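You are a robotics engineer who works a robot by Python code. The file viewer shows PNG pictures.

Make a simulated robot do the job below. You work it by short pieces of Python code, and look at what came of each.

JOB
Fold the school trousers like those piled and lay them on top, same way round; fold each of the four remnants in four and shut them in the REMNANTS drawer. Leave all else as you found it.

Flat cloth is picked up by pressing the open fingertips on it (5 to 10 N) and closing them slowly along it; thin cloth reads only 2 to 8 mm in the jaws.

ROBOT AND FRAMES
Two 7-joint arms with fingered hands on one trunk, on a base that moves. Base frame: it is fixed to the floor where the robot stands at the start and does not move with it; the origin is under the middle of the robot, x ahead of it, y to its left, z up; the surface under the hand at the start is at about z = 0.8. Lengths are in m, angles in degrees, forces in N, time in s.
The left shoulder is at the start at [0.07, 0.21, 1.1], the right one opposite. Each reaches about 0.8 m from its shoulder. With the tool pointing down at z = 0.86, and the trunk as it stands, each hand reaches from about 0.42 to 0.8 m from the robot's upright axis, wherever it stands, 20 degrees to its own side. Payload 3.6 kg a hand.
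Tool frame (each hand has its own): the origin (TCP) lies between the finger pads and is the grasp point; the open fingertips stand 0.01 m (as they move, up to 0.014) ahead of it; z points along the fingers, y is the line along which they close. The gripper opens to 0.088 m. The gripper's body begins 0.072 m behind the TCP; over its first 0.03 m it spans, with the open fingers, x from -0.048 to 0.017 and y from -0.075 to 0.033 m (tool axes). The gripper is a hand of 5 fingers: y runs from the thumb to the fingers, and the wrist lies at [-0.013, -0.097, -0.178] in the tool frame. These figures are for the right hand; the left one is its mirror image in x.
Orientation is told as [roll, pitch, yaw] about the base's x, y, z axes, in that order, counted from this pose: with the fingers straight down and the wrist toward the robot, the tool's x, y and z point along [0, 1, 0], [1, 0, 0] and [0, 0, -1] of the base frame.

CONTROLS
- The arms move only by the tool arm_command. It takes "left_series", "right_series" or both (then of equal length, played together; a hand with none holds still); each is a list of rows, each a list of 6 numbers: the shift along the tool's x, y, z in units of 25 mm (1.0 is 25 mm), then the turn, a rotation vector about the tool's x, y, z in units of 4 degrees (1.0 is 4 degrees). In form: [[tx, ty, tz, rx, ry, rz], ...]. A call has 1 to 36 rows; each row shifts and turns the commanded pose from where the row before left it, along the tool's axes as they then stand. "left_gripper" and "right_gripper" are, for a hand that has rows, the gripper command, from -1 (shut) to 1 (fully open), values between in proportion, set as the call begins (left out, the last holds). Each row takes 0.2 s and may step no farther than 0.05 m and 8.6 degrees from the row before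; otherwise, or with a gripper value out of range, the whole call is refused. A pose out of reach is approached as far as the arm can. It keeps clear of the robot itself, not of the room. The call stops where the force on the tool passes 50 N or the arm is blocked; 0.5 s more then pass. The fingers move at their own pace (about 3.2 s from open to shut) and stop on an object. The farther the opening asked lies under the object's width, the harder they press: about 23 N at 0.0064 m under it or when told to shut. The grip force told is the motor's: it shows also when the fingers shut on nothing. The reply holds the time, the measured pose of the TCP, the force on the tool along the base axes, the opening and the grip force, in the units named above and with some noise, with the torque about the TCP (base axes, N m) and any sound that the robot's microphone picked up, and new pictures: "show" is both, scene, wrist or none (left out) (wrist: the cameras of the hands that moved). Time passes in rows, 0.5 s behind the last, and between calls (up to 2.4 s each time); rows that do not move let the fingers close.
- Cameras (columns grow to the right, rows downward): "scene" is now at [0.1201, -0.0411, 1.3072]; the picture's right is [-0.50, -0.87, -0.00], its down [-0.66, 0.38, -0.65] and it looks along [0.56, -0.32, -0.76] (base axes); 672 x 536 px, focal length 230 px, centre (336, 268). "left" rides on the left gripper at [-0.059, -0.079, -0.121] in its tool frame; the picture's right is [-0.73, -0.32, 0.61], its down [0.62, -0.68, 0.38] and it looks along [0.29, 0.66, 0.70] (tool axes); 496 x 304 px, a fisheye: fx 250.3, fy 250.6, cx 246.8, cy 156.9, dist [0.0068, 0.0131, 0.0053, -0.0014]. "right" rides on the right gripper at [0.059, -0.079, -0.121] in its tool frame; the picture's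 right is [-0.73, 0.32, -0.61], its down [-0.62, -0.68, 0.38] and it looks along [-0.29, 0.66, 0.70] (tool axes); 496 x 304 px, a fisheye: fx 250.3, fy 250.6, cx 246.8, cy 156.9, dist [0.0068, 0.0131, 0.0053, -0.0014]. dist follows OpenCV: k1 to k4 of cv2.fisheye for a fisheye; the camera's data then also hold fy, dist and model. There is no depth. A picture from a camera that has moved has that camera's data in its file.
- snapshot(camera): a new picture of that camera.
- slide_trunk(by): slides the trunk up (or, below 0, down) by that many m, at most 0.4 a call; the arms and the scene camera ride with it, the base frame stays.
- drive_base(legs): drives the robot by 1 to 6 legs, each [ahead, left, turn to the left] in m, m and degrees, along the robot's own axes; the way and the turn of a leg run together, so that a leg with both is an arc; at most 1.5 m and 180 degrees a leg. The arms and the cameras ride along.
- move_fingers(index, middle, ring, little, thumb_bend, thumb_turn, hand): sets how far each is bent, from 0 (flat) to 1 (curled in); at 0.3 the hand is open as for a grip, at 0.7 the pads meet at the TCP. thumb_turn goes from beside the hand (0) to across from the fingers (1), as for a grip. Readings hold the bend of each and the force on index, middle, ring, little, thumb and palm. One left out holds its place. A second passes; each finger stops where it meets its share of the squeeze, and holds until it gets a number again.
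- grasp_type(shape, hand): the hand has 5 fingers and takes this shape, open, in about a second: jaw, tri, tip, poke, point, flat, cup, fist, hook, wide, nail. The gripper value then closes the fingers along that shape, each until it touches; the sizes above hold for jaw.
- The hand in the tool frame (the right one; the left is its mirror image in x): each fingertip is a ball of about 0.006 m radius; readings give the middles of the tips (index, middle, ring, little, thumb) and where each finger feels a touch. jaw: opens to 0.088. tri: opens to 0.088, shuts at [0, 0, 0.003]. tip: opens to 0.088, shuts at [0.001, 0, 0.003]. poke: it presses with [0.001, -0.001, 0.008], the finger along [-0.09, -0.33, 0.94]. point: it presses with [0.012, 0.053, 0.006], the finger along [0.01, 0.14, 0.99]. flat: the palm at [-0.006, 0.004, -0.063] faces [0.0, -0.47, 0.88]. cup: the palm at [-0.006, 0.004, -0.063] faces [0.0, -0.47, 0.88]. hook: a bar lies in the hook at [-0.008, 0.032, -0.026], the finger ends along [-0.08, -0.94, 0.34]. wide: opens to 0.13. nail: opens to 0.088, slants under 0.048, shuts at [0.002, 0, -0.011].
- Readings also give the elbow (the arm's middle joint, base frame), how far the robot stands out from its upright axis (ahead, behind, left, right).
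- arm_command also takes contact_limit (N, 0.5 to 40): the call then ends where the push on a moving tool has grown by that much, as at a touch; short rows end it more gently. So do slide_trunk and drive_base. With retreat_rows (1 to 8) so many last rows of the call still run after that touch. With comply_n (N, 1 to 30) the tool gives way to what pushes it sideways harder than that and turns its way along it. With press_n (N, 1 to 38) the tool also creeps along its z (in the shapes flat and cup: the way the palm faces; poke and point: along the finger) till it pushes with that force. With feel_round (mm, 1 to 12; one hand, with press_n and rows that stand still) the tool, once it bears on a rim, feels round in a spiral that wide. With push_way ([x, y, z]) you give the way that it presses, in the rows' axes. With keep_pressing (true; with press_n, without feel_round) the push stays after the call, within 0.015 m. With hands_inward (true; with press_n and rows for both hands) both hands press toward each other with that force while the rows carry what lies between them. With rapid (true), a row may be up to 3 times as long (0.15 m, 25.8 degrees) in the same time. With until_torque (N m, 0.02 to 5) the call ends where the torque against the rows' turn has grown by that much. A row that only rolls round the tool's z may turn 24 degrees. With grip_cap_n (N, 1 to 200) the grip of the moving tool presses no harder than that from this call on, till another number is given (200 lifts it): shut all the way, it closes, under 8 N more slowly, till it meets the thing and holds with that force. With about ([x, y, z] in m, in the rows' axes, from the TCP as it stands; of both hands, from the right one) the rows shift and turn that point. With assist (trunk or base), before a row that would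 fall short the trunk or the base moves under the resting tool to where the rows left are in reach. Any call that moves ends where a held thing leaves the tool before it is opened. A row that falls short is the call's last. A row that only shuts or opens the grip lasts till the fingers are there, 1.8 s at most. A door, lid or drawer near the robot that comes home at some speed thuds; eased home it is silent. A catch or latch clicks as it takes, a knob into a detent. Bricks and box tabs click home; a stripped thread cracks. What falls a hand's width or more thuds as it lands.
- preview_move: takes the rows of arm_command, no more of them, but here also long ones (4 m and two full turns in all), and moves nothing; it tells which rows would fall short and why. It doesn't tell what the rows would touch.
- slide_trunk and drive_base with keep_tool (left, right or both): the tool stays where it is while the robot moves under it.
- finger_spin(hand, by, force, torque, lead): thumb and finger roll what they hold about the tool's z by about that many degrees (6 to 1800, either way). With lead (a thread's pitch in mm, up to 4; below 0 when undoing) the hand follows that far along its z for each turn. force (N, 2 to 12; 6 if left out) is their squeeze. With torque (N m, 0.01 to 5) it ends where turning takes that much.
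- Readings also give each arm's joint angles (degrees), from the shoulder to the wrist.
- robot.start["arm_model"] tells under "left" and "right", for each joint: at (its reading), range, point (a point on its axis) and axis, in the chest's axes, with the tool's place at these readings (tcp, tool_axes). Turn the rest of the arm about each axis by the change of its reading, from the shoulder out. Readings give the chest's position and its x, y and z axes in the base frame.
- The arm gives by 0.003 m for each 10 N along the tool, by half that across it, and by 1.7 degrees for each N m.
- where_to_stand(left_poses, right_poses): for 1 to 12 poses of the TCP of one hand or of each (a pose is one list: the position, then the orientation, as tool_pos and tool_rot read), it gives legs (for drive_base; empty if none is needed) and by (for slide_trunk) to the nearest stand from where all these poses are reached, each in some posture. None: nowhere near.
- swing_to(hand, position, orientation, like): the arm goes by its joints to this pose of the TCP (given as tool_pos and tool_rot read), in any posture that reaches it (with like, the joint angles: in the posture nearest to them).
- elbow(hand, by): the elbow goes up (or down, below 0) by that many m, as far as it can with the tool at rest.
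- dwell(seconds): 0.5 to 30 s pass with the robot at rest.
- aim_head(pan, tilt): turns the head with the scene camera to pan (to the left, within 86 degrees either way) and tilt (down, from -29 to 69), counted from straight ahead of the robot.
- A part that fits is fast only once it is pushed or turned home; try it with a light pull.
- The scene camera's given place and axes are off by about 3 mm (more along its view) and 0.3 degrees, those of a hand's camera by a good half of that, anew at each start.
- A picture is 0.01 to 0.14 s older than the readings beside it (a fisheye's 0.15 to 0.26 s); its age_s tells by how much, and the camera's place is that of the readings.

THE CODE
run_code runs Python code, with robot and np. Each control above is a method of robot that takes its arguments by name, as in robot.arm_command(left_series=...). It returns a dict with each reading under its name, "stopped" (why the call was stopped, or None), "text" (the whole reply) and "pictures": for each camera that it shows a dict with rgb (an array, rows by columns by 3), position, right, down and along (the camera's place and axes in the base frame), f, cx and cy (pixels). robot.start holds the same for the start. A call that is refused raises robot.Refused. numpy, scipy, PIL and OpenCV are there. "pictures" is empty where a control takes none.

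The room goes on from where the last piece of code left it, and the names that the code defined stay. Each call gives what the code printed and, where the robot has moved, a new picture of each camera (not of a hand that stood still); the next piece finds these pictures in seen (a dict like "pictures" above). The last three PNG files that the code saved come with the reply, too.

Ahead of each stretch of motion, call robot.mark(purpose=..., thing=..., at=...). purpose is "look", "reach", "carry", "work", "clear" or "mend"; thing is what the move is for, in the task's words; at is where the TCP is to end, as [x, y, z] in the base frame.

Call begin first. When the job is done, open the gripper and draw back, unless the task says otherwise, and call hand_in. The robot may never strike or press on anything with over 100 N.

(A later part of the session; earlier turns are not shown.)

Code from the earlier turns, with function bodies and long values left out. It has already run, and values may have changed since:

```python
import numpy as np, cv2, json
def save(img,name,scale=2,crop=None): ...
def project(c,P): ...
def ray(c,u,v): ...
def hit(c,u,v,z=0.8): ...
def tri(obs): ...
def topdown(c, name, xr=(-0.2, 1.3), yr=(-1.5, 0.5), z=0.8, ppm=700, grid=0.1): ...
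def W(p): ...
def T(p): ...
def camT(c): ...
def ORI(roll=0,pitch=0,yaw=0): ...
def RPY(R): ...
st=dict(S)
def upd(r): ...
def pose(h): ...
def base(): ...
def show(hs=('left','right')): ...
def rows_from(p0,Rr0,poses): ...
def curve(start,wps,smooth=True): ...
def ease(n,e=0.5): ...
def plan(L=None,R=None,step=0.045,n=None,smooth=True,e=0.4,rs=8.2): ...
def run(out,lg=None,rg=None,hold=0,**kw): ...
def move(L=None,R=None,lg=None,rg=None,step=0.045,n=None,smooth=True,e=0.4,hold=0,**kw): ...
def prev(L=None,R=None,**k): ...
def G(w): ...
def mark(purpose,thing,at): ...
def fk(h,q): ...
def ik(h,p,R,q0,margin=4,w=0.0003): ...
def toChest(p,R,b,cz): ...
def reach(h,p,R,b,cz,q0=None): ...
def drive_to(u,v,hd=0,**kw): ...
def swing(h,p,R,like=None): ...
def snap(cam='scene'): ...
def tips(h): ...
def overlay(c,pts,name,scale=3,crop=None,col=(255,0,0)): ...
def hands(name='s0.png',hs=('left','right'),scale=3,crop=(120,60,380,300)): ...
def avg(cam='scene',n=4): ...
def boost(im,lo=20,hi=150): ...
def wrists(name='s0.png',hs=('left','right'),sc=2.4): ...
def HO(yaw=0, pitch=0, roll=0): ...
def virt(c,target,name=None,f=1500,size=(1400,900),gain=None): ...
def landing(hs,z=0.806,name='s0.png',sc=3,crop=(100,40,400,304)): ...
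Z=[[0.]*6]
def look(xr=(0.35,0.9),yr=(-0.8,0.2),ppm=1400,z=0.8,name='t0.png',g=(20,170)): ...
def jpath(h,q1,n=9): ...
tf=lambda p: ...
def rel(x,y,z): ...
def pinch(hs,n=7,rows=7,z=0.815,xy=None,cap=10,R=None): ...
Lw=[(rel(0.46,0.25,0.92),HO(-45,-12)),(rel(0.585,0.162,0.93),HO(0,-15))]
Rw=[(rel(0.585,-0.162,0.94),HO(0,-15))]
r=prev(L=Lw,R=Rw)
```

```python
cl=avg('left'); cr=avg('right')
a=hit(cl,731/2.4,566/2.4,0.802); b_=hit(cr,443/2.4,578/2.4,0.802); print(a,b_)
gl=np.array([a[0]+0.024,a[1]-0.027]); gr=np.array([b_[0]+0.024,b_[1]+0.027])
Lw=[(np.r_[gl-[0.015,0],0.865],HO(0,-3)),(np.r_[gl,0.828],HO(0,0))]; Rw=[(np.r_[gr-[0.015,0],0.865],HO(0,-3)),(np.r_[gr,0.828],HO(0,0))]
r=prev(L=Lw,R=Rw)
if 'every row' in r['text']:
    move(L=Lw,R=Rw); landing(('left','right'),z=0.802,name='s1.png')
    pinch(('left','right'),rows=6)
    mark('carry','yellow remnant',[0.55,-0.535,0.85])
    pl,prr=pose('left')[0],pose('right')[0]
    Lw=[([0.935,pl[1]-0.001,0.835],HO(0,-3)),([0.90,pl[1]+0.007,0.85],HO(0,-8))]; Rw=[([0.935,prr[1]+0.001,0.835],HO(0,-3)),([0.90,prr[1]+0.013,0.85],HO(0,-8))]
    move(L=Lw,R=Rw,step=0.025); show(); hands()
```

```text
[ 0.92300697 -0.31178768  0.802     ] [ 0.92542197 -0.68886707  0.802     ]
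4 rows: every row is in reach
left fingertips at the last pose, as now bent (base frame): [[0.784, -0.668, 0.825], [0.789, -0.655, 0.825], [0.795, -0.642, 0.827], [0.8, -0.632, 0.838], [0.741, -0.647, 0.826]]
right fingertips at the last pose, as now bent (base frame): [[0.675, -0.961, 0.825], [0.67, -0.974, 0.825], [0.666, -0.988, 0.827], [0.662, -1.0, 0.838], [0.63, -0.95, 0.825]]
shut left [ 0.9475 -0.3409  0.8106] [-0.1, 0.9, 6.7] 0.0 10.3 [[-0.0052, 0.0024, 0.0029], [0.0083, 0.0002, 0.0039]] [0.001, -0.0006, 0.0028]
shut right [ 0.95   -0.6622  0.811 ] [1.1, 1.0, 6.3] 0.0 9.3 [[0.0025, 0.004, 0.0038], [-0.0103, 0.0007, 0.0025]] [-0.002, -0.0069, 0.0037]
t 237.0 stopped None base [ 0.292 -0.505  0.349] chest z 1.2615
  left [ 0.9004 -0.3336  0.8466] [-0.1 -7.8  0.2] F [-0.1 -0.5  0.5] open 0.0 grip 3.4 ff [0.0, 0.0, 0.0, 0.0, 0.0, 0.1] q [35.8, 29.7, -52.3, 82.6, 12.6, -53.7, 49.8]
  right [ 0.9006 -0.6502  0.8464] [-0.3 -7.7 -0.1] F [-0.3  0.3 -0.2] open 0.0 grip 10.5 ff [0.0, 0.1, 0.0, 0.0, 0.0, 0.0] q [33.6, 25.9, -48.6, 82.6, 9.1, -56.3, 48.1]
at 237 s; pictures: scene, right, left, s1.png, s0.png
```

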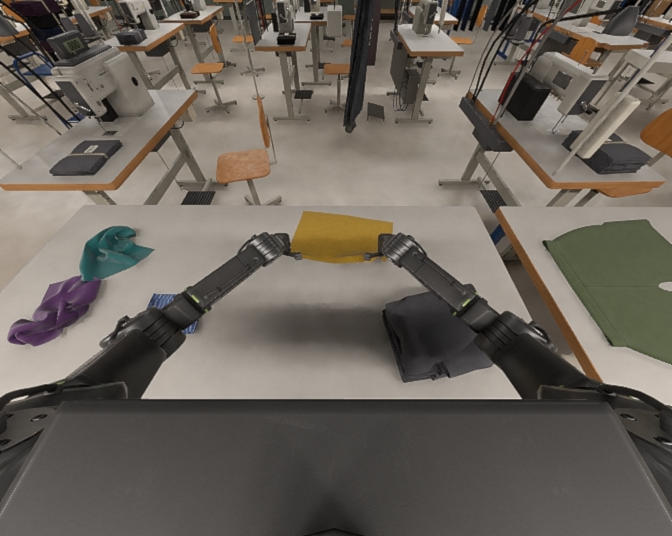

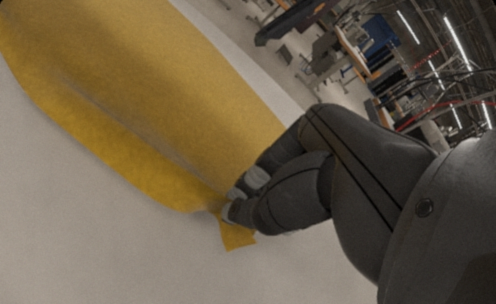

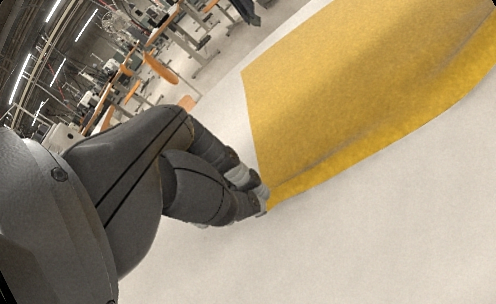

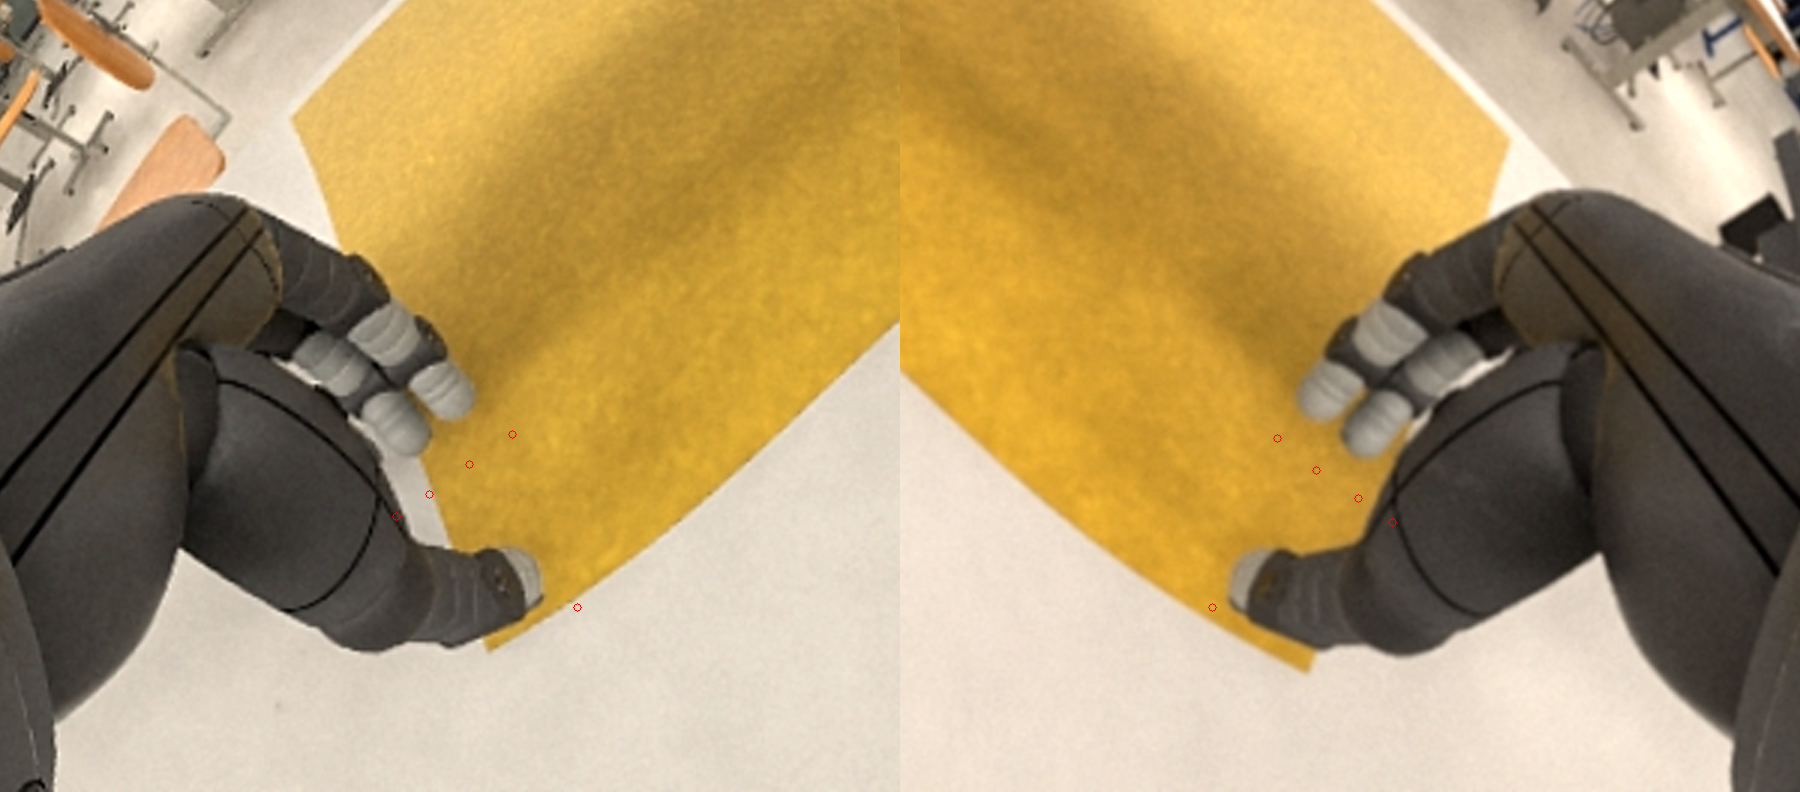

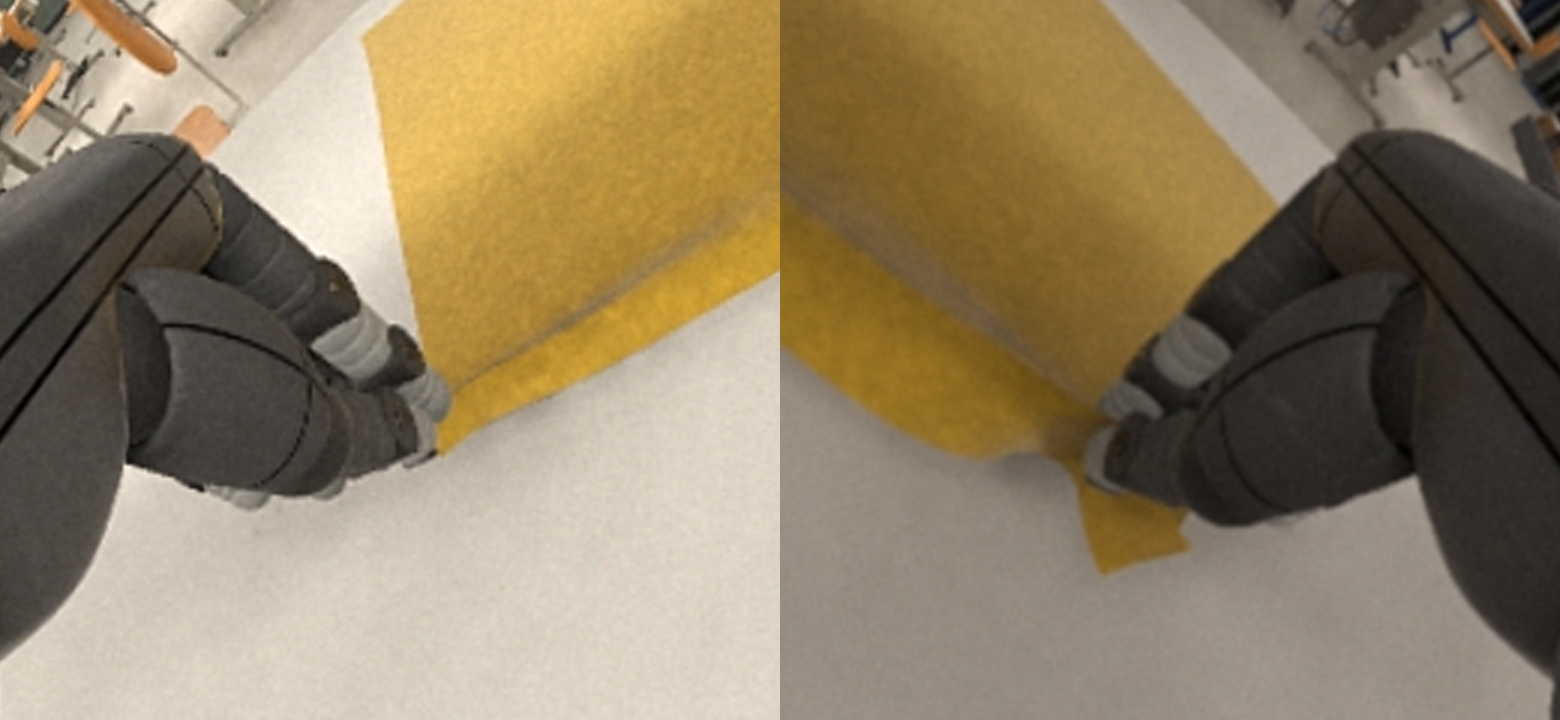

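```python
mark('mend','yellow remnant',[0.955,-0.355,0.811])
move(L=[([0.925,-0.345,0.855],HO(-4,-2))],lg=G(0.04),n=4)
cl=avg('left'); t=tips('left'); overlay(cl,[],'s0.png',3)
cs=look(xr=(0.7,1.3),yr=(-0.9,-0.1),ppm=1300)
```

```text
at 241 s; pictures: scene, left, s0.png, t0.png
```

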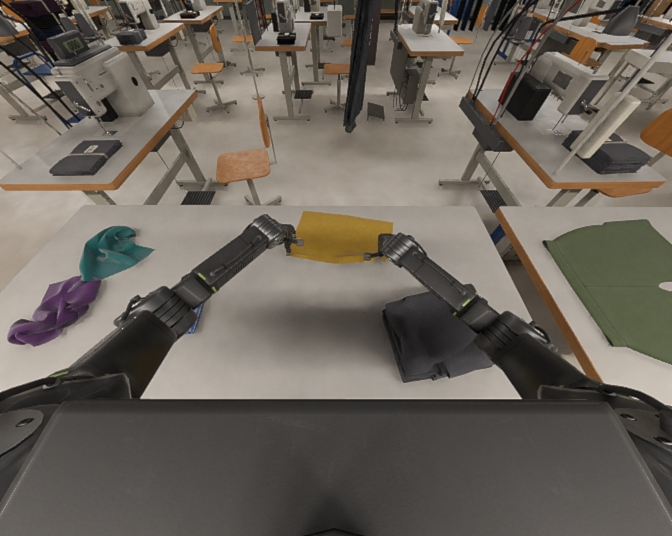

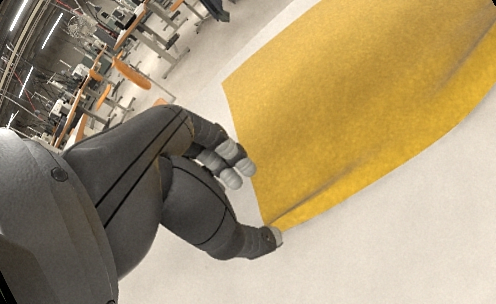

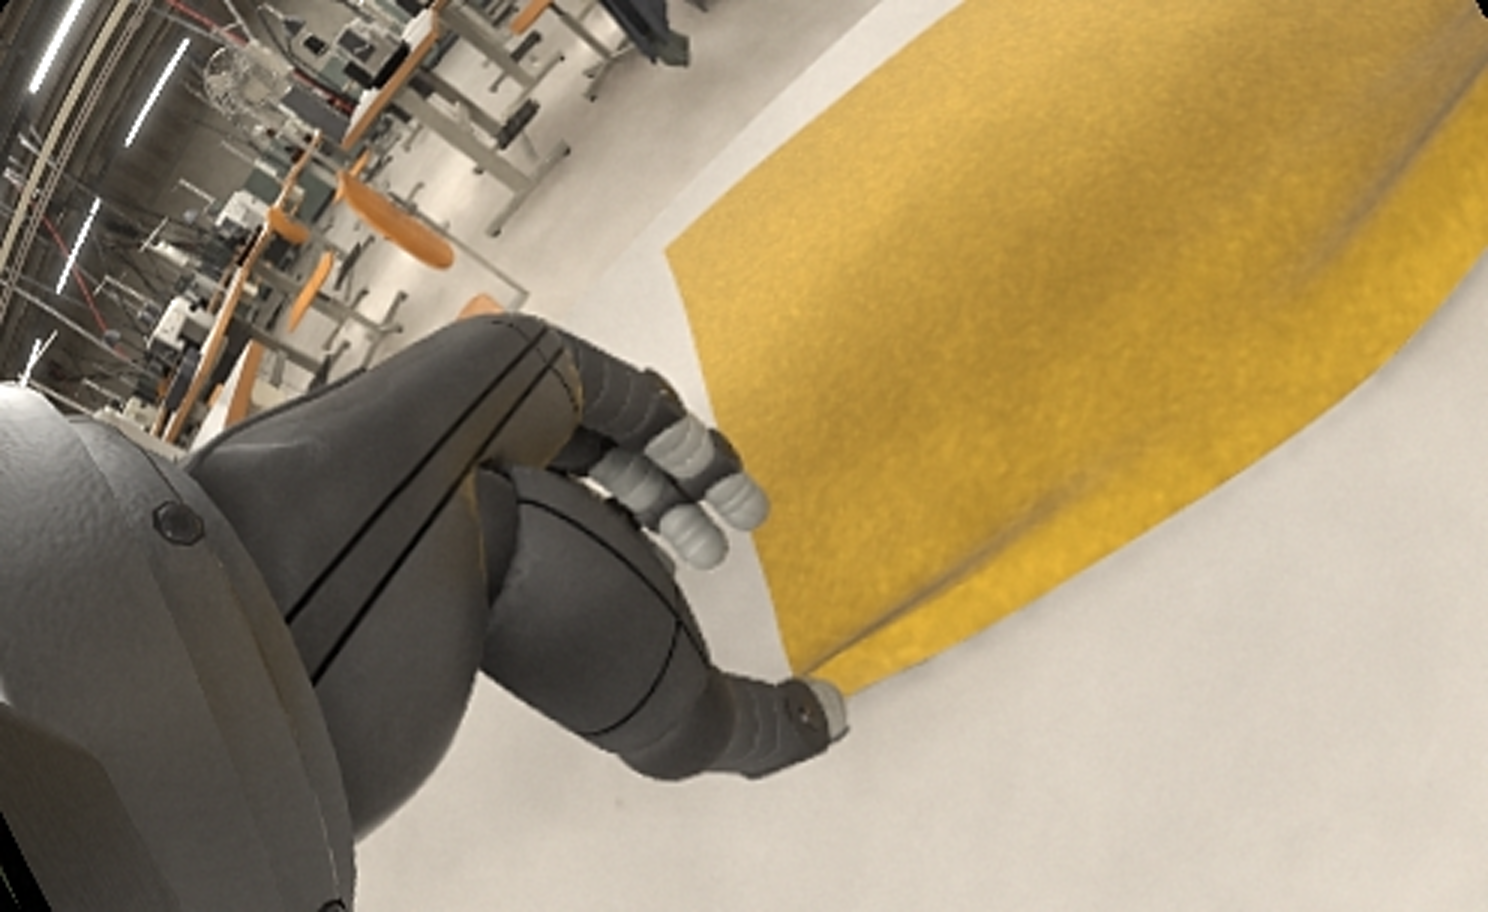

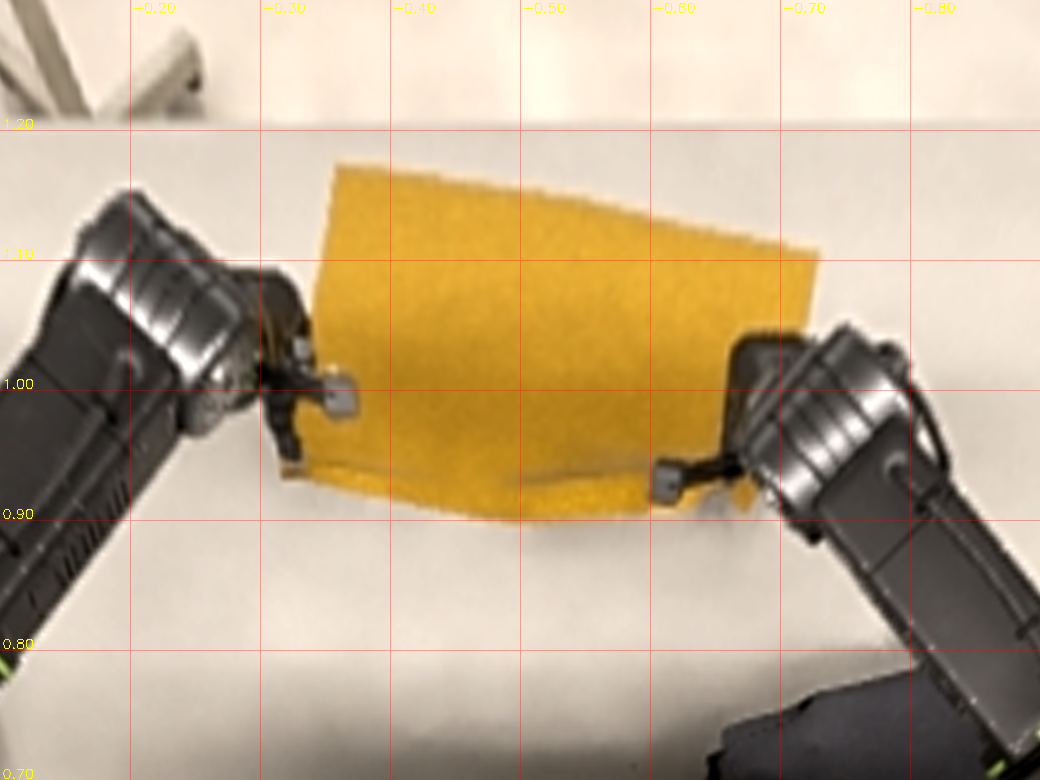

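```python
print([np.round(hit(cl,u/3,v/3,0.803),3) for u,v in ((795,672),(850,695),(930,662),(750,530))])
yw=np.radians(-10); f=np.array([np.cos(yw),np.sin(yw)]); l=np.array([-np.sin(yw),np.cos(yw)])
g=np.array([0.926,-0.315])+f*0.028-l*0.032
move(L=[(np.r_[g,0.828],HO(-10,0))],step=0.03); landing(('left',),z=0.802,name='s1.png')
pinch(('left',),rows=7); hands()
```

```text
[array([ 0.94 , -0.321,  0.803]), array([ 0.924, -0.332,  0.803]), array([ 0.917, -0.356,  0.803]), array([ 0.992, -0.33 ,  0.803])]
shut left [ 0.9487 -0.3516  0.8108] [-0.4, 1.8, 7.4] 0.0 9.7 [[-0.0063, 0.0043, 0.0042], [0.0096, 0.0033, 0.0036]] [-0.0027, -0.0068, 0.0033]
at 251 s; pictures: scene, left, s1.png, s0.png
```

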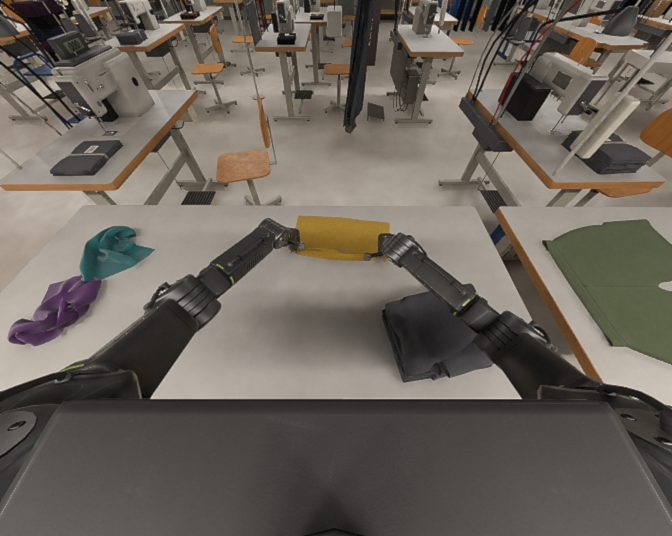

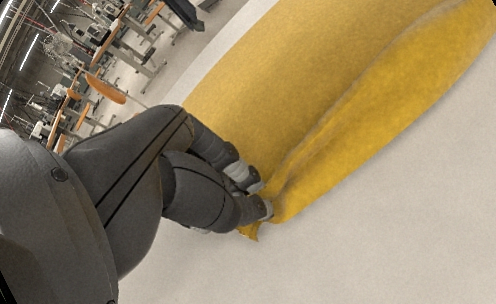

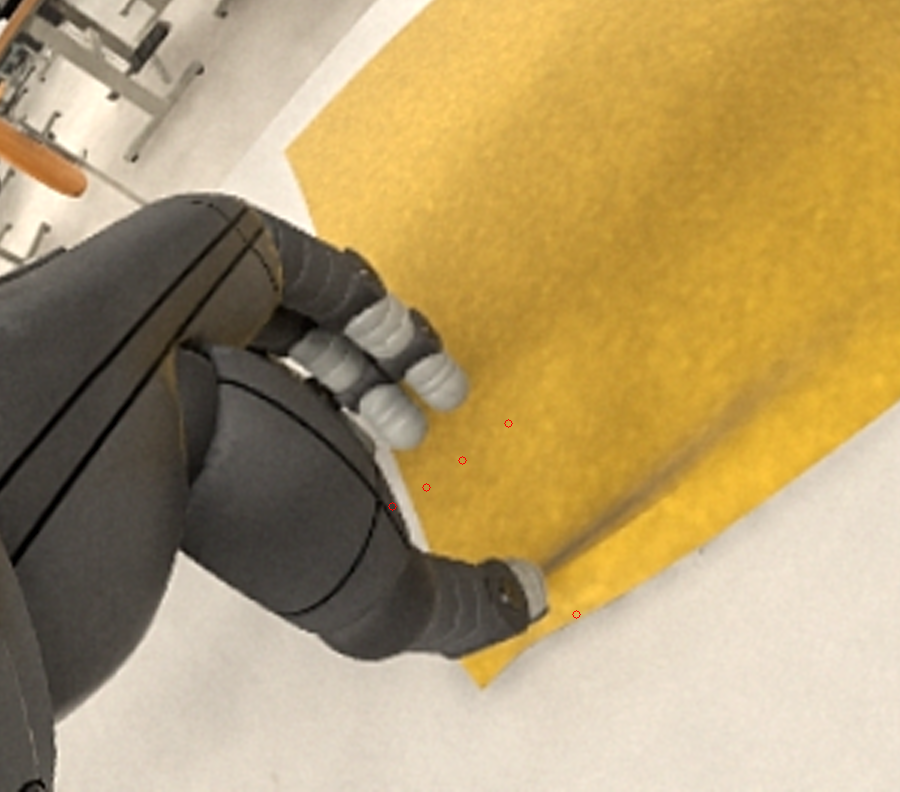

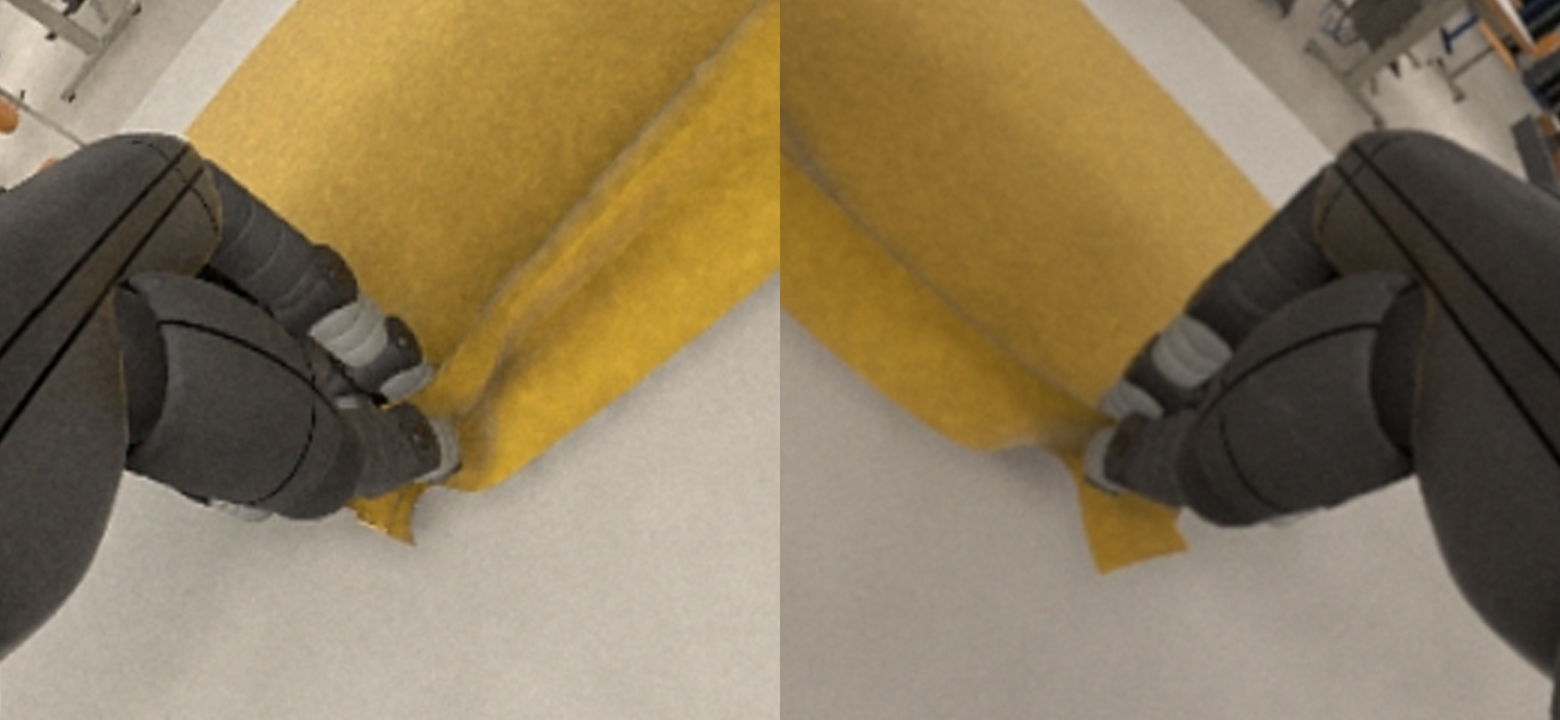

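```python
mark('carry','yellow remnant',[0.55,-0.52,0.85])
move(L=[([0.93,-0.345,0.835],HO(-5,-3)),([0.89,-0.33,0.85],HO(0,-8))],R=[([0.897,-0.642,0.85],HO(0,-8))],step=0.025)
b=base(); drive_to(0.135,b[1]+0.125,0)
pl,prr=pose('left')[0],pose('right')[0]; vl=pl[1]; vr=prr[1]; print(pl,prr,st['left_grasp_force'],st['right_grasp_force'])
cs=look(xr=(0.4,1.1),yr=(-0.8,0.1),ppm=1000,name='t1.png')
if min(st['left_grasp_force'],st['right_grasp_force'])>7:
    move(L=[([0.545,vl,0.85],HO(0,-10))],R=[([0.552,vr,0.85],HO(0,-10))],step=0.03); show()
    cs=look(xr=(0.4,1.0),yr=(-0.8,0.1),ppm=1300); hands()
```

```text
[ 0.73481777 -0.20820378  0.8475    ] [ 0.74061884 -0.52070146  0.8503    ] 9.5 10.0
t 257.7 stopped None base [ 0.136 -0.379 -0.351] chest z 1.2619
  left [ 0.5454 -0.2085  0.8493] [  0.1 -10.    0.1] F [ 0.4 -0.5  0.5] open 0.0 grip 10.5 ff [0.0, 0.0, 0.2, 0.0, 0.1, 0.0] q [5.7, 46.6, -49.5, 124.1, -9.5, -65.9, 67.2]
  right [ 0.5524 -0.5202  0.8497] [ 0.3 -9.9 -0.1] F [-0.1  0.4  0.2] open 0.0 grip 9.8 ff [0.1, 0.0, 0.0, 0.0, 0.0, 0.1] q [6.6, 40.2, -49.5, 122.3, -10.7, -68.7, 63.8]
at 258 s; pictures: scene, right, left, t1.png, t0.png, s0.png
```

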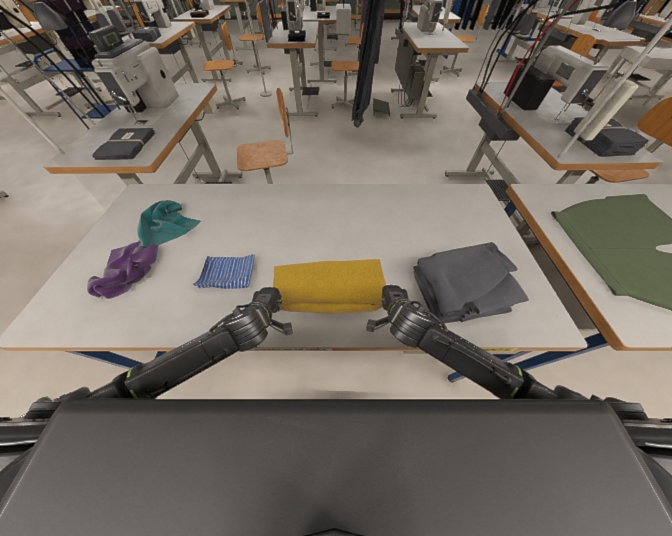

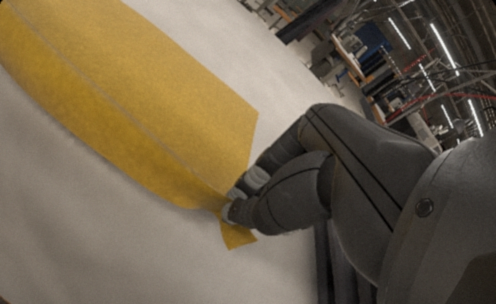

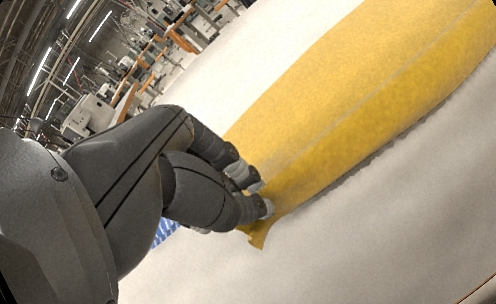

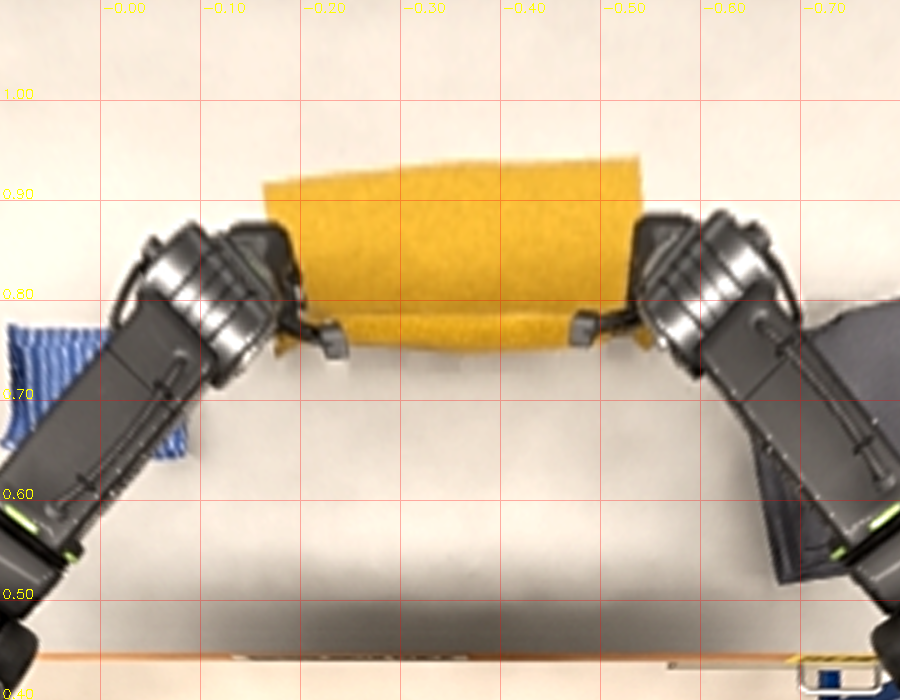

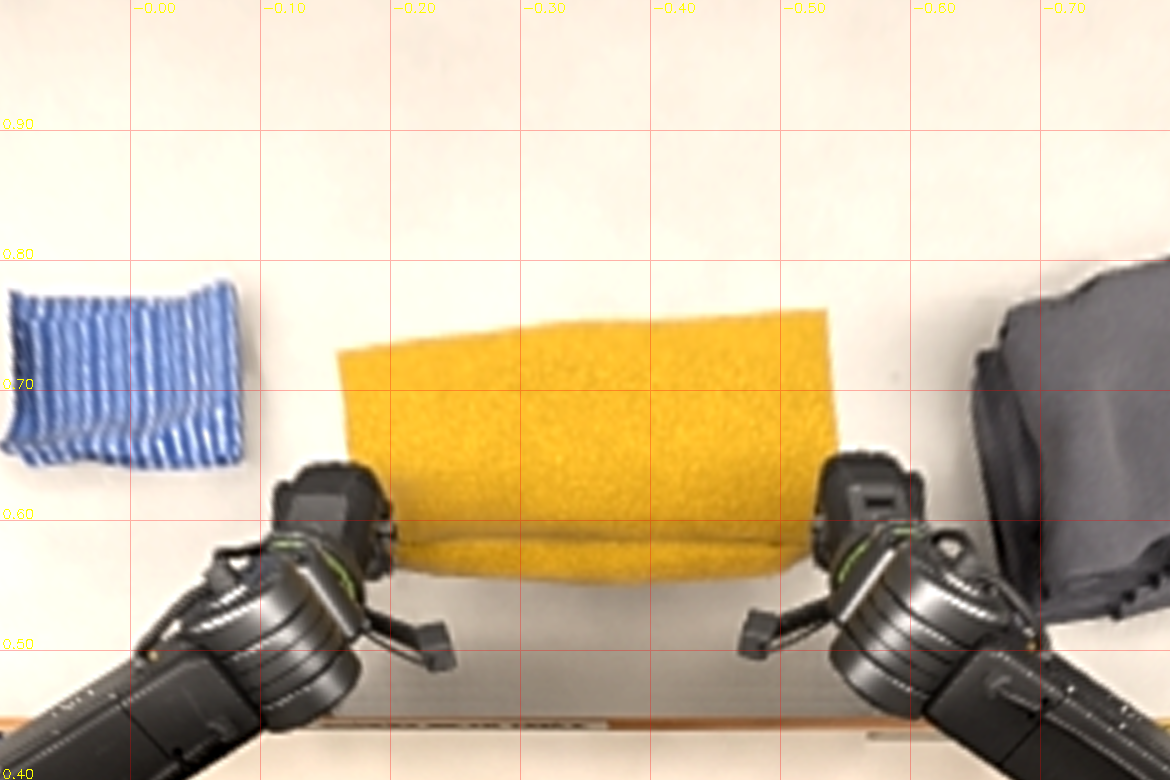

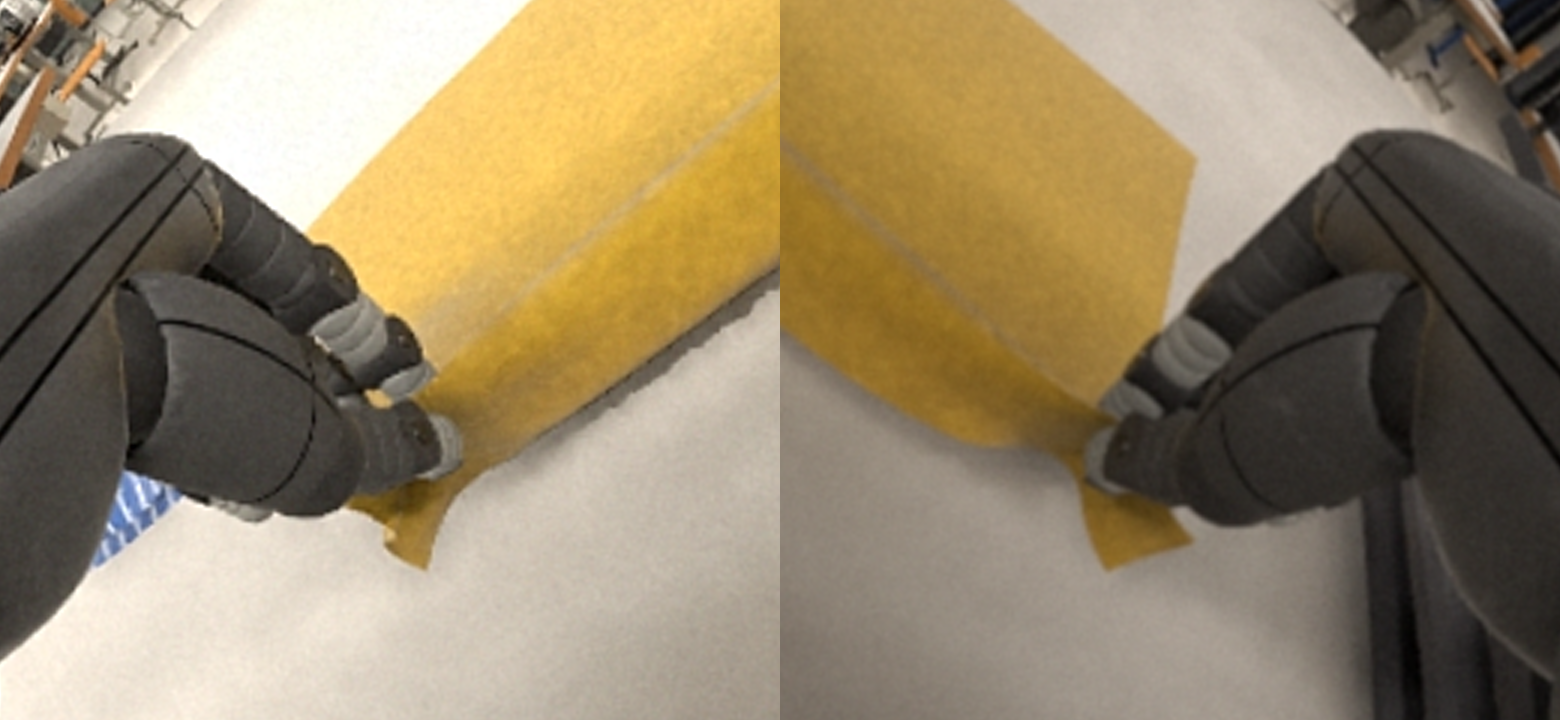

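```python
mark('work','yellow remnant',[0.708,-0.512,0.826])
Lw=[([0.565,-0.207,0.868],HO(2,-10)),([0.605,-0.204,0.873],HO(4,-6)),([0.642,-0.202,0.855],HO(5,4)),([0.659,-0.200,0.826],HO(5,12))]
Rw=[([0.58,-0.519,0.882],HO(2,-10)),([0.635,-0.517,0.89],HO(4,-6)),([0.683,-0.514,0.863],HO(5,4)),([0.708,-0.512,0.826],HO(5,12))]
r=prev(L=Lw,R=Rw,step=0.025)
if 'every row' in r['text']:
    move(L=Lw,R=Rw,step=0.025); show()
    cs=look(xr=(0.5,0.9),yr=(-0.7,0.0),ppm=1500,name='t1.png')
    mark('clear','yellow remnant',[0.78,-0.53,0.85])
    upd(robot.arm_command(left_series=Z*3,right_series=Z*3,left_gripper=G(0.045),right_gripper=G(0.045)))
    wrists(); cs=look(xr=(0.5,0.9),yr=(-0.7,0.0),ppm=1500)
```

```text
10 rows: every row is in reach
left fingertips at the last pose, as now bent (base frame): [[0.546, -0.429, 0.822], [0.55, -0.413, 0.822], [0.548, -0.399, 0.827], [0.556, -0.388, 0.836], [0.537, -0.423, 0.825]]
right fingertips at the last pose, as now bent (base frame): [[0.482, -0.73, 0.822], [0.476, -0.741, 0.823], [0.47, -0.754, 0.827], [0.471, -0.765, 0.837], [0.471, -0.73, 0.825]]
t 260.8 stopped None base [ 0.136 -0.379 -0.351] chest z 1.2618
  left [ 0.6584 -0.2004  0.8271] [-0.4 12.   4.6] F [ 0.3 -0.1  0.6] open 0.0 grip 10.2 ff [0.0, 0.1, 0.0, 0.0, 0.1, 0.0] q [30.0, 32.3, -47.0, 91.5, 25.3, -73.1, 46.5]
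  right [ 0.7077 -0.5124  0.8261] [-0.4 12.   4.9] F [-1.3  1.  -0.2] open 0.0 grip 10.2 ff [0.0, 0.0, 0.1, 0.0, 0.0, 0.1] q [38.3, 22.3, -49.4, 76.1, 27.6, -68.7, 33.7]
at 262 s; pictures: scene, right, left, t1.png, s0.png, t0.png
```

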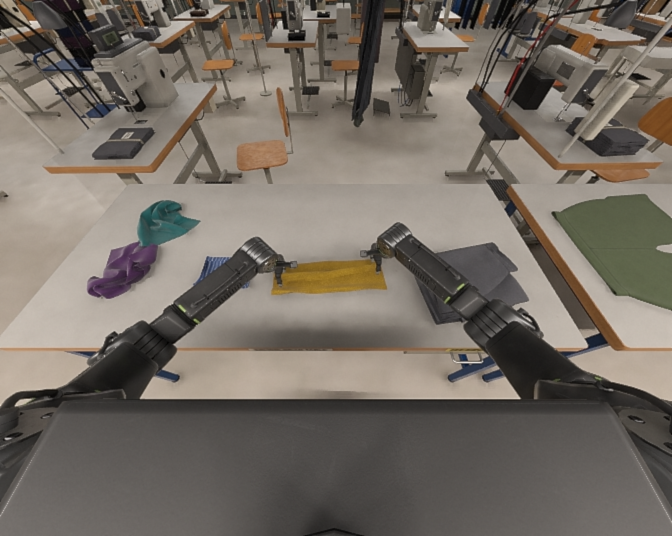

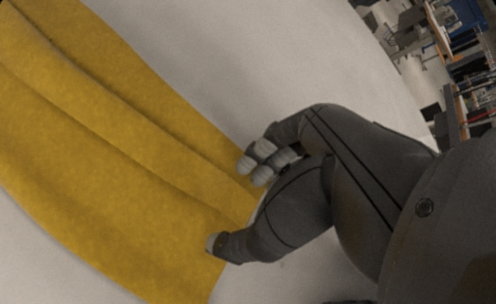

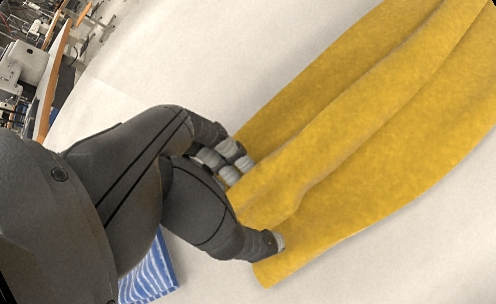

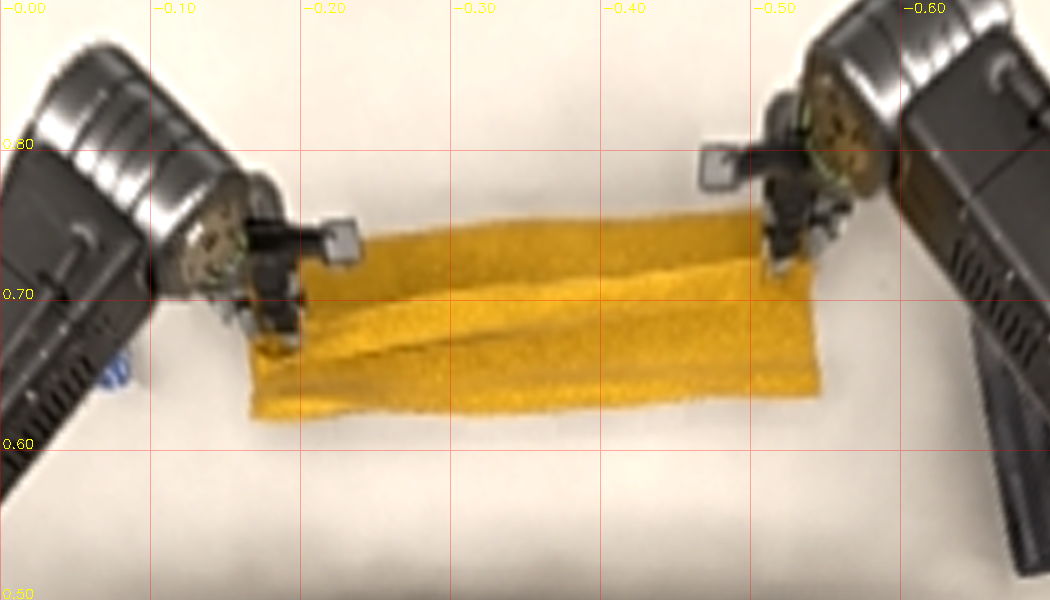

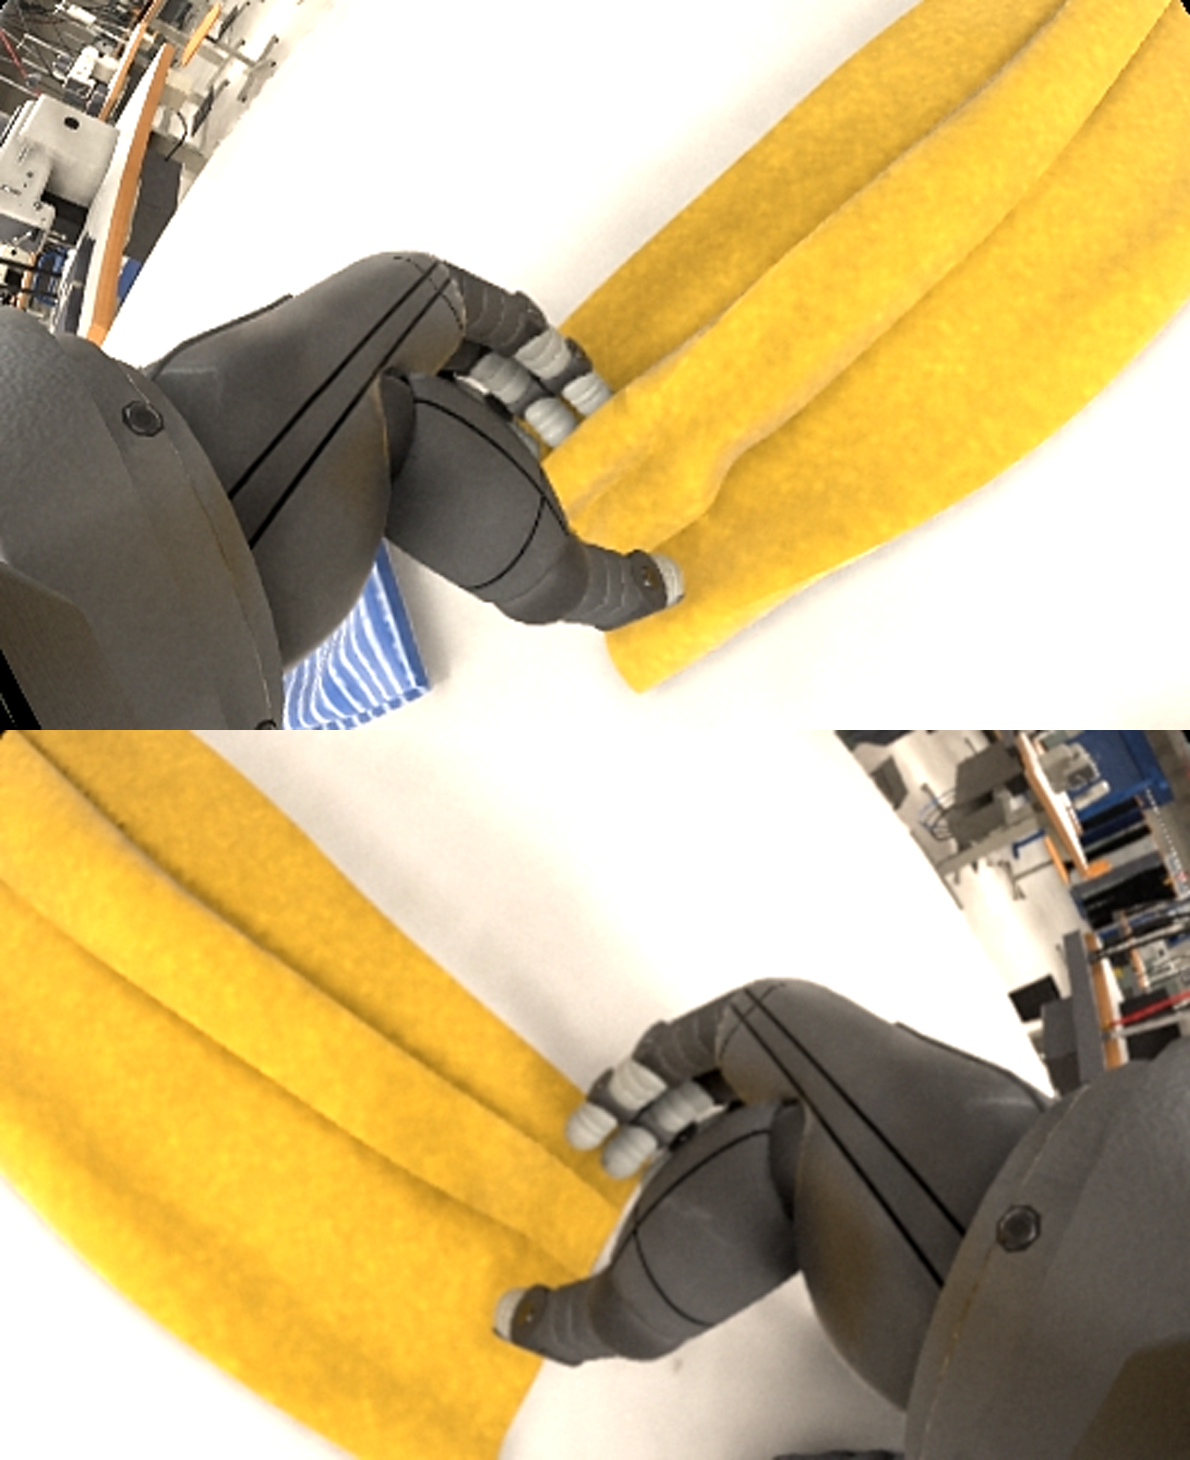

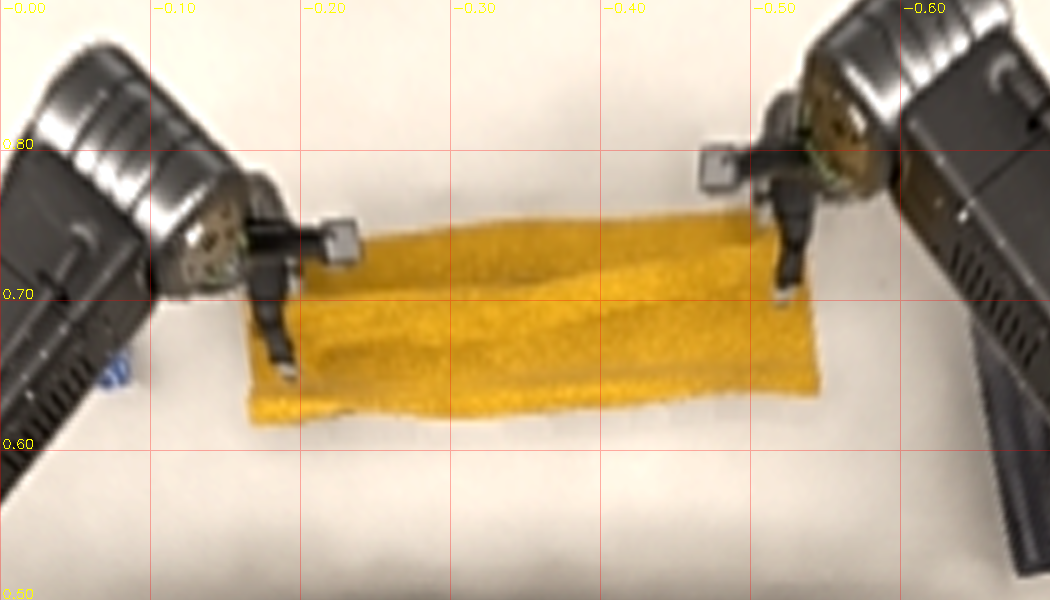

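```python
show(('left','right'))
print(base())
look((0.45,1.2),(-0.75,0.6),700,0.802,'t0.png',1.0)
wrists('w.png',('left','right'))
import inspect
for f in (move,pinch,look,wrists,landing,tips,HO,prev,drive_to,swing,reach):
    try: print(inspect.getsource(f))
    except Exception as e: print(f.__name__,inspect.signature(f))
```

```text
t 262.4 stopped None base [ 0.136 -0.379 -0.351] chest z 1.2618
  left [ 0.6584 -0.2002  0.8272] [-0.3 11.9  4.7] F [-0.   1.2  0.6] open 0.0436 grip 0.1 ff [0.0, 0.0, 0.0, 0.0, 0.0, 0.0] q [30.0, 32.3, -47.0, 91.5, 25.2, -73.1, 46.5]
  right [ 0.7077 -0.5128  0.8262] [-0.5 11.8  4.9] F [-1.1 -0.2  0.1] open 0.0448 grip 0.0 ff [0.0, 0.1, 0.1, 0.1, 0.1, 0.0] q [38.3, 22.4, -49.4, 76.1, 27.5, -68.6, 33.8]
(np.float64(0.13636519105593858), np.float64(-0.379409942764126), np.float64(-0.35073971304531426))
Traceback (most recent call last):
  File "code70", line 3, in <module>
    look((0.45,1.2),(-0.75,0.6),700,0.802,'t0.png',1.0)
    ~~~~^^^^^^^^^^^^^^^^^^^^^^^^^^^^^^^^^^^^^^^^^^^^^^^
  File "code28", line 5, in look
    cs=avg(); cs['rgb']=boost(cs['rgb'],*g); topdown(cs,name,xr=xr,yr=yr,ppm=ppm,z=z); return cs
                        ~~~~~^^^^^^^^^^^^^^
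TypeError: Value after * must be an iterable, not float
at 262 s; pictures: none, as the robot has not moved
```

```python
cs=look((0.45,1.2),(-0.75,0.6),700,0.802,'t0.png')
wrists('w.png',('left','right'))
```

```text
at 262 s; pictures: t0.png, w.png
```

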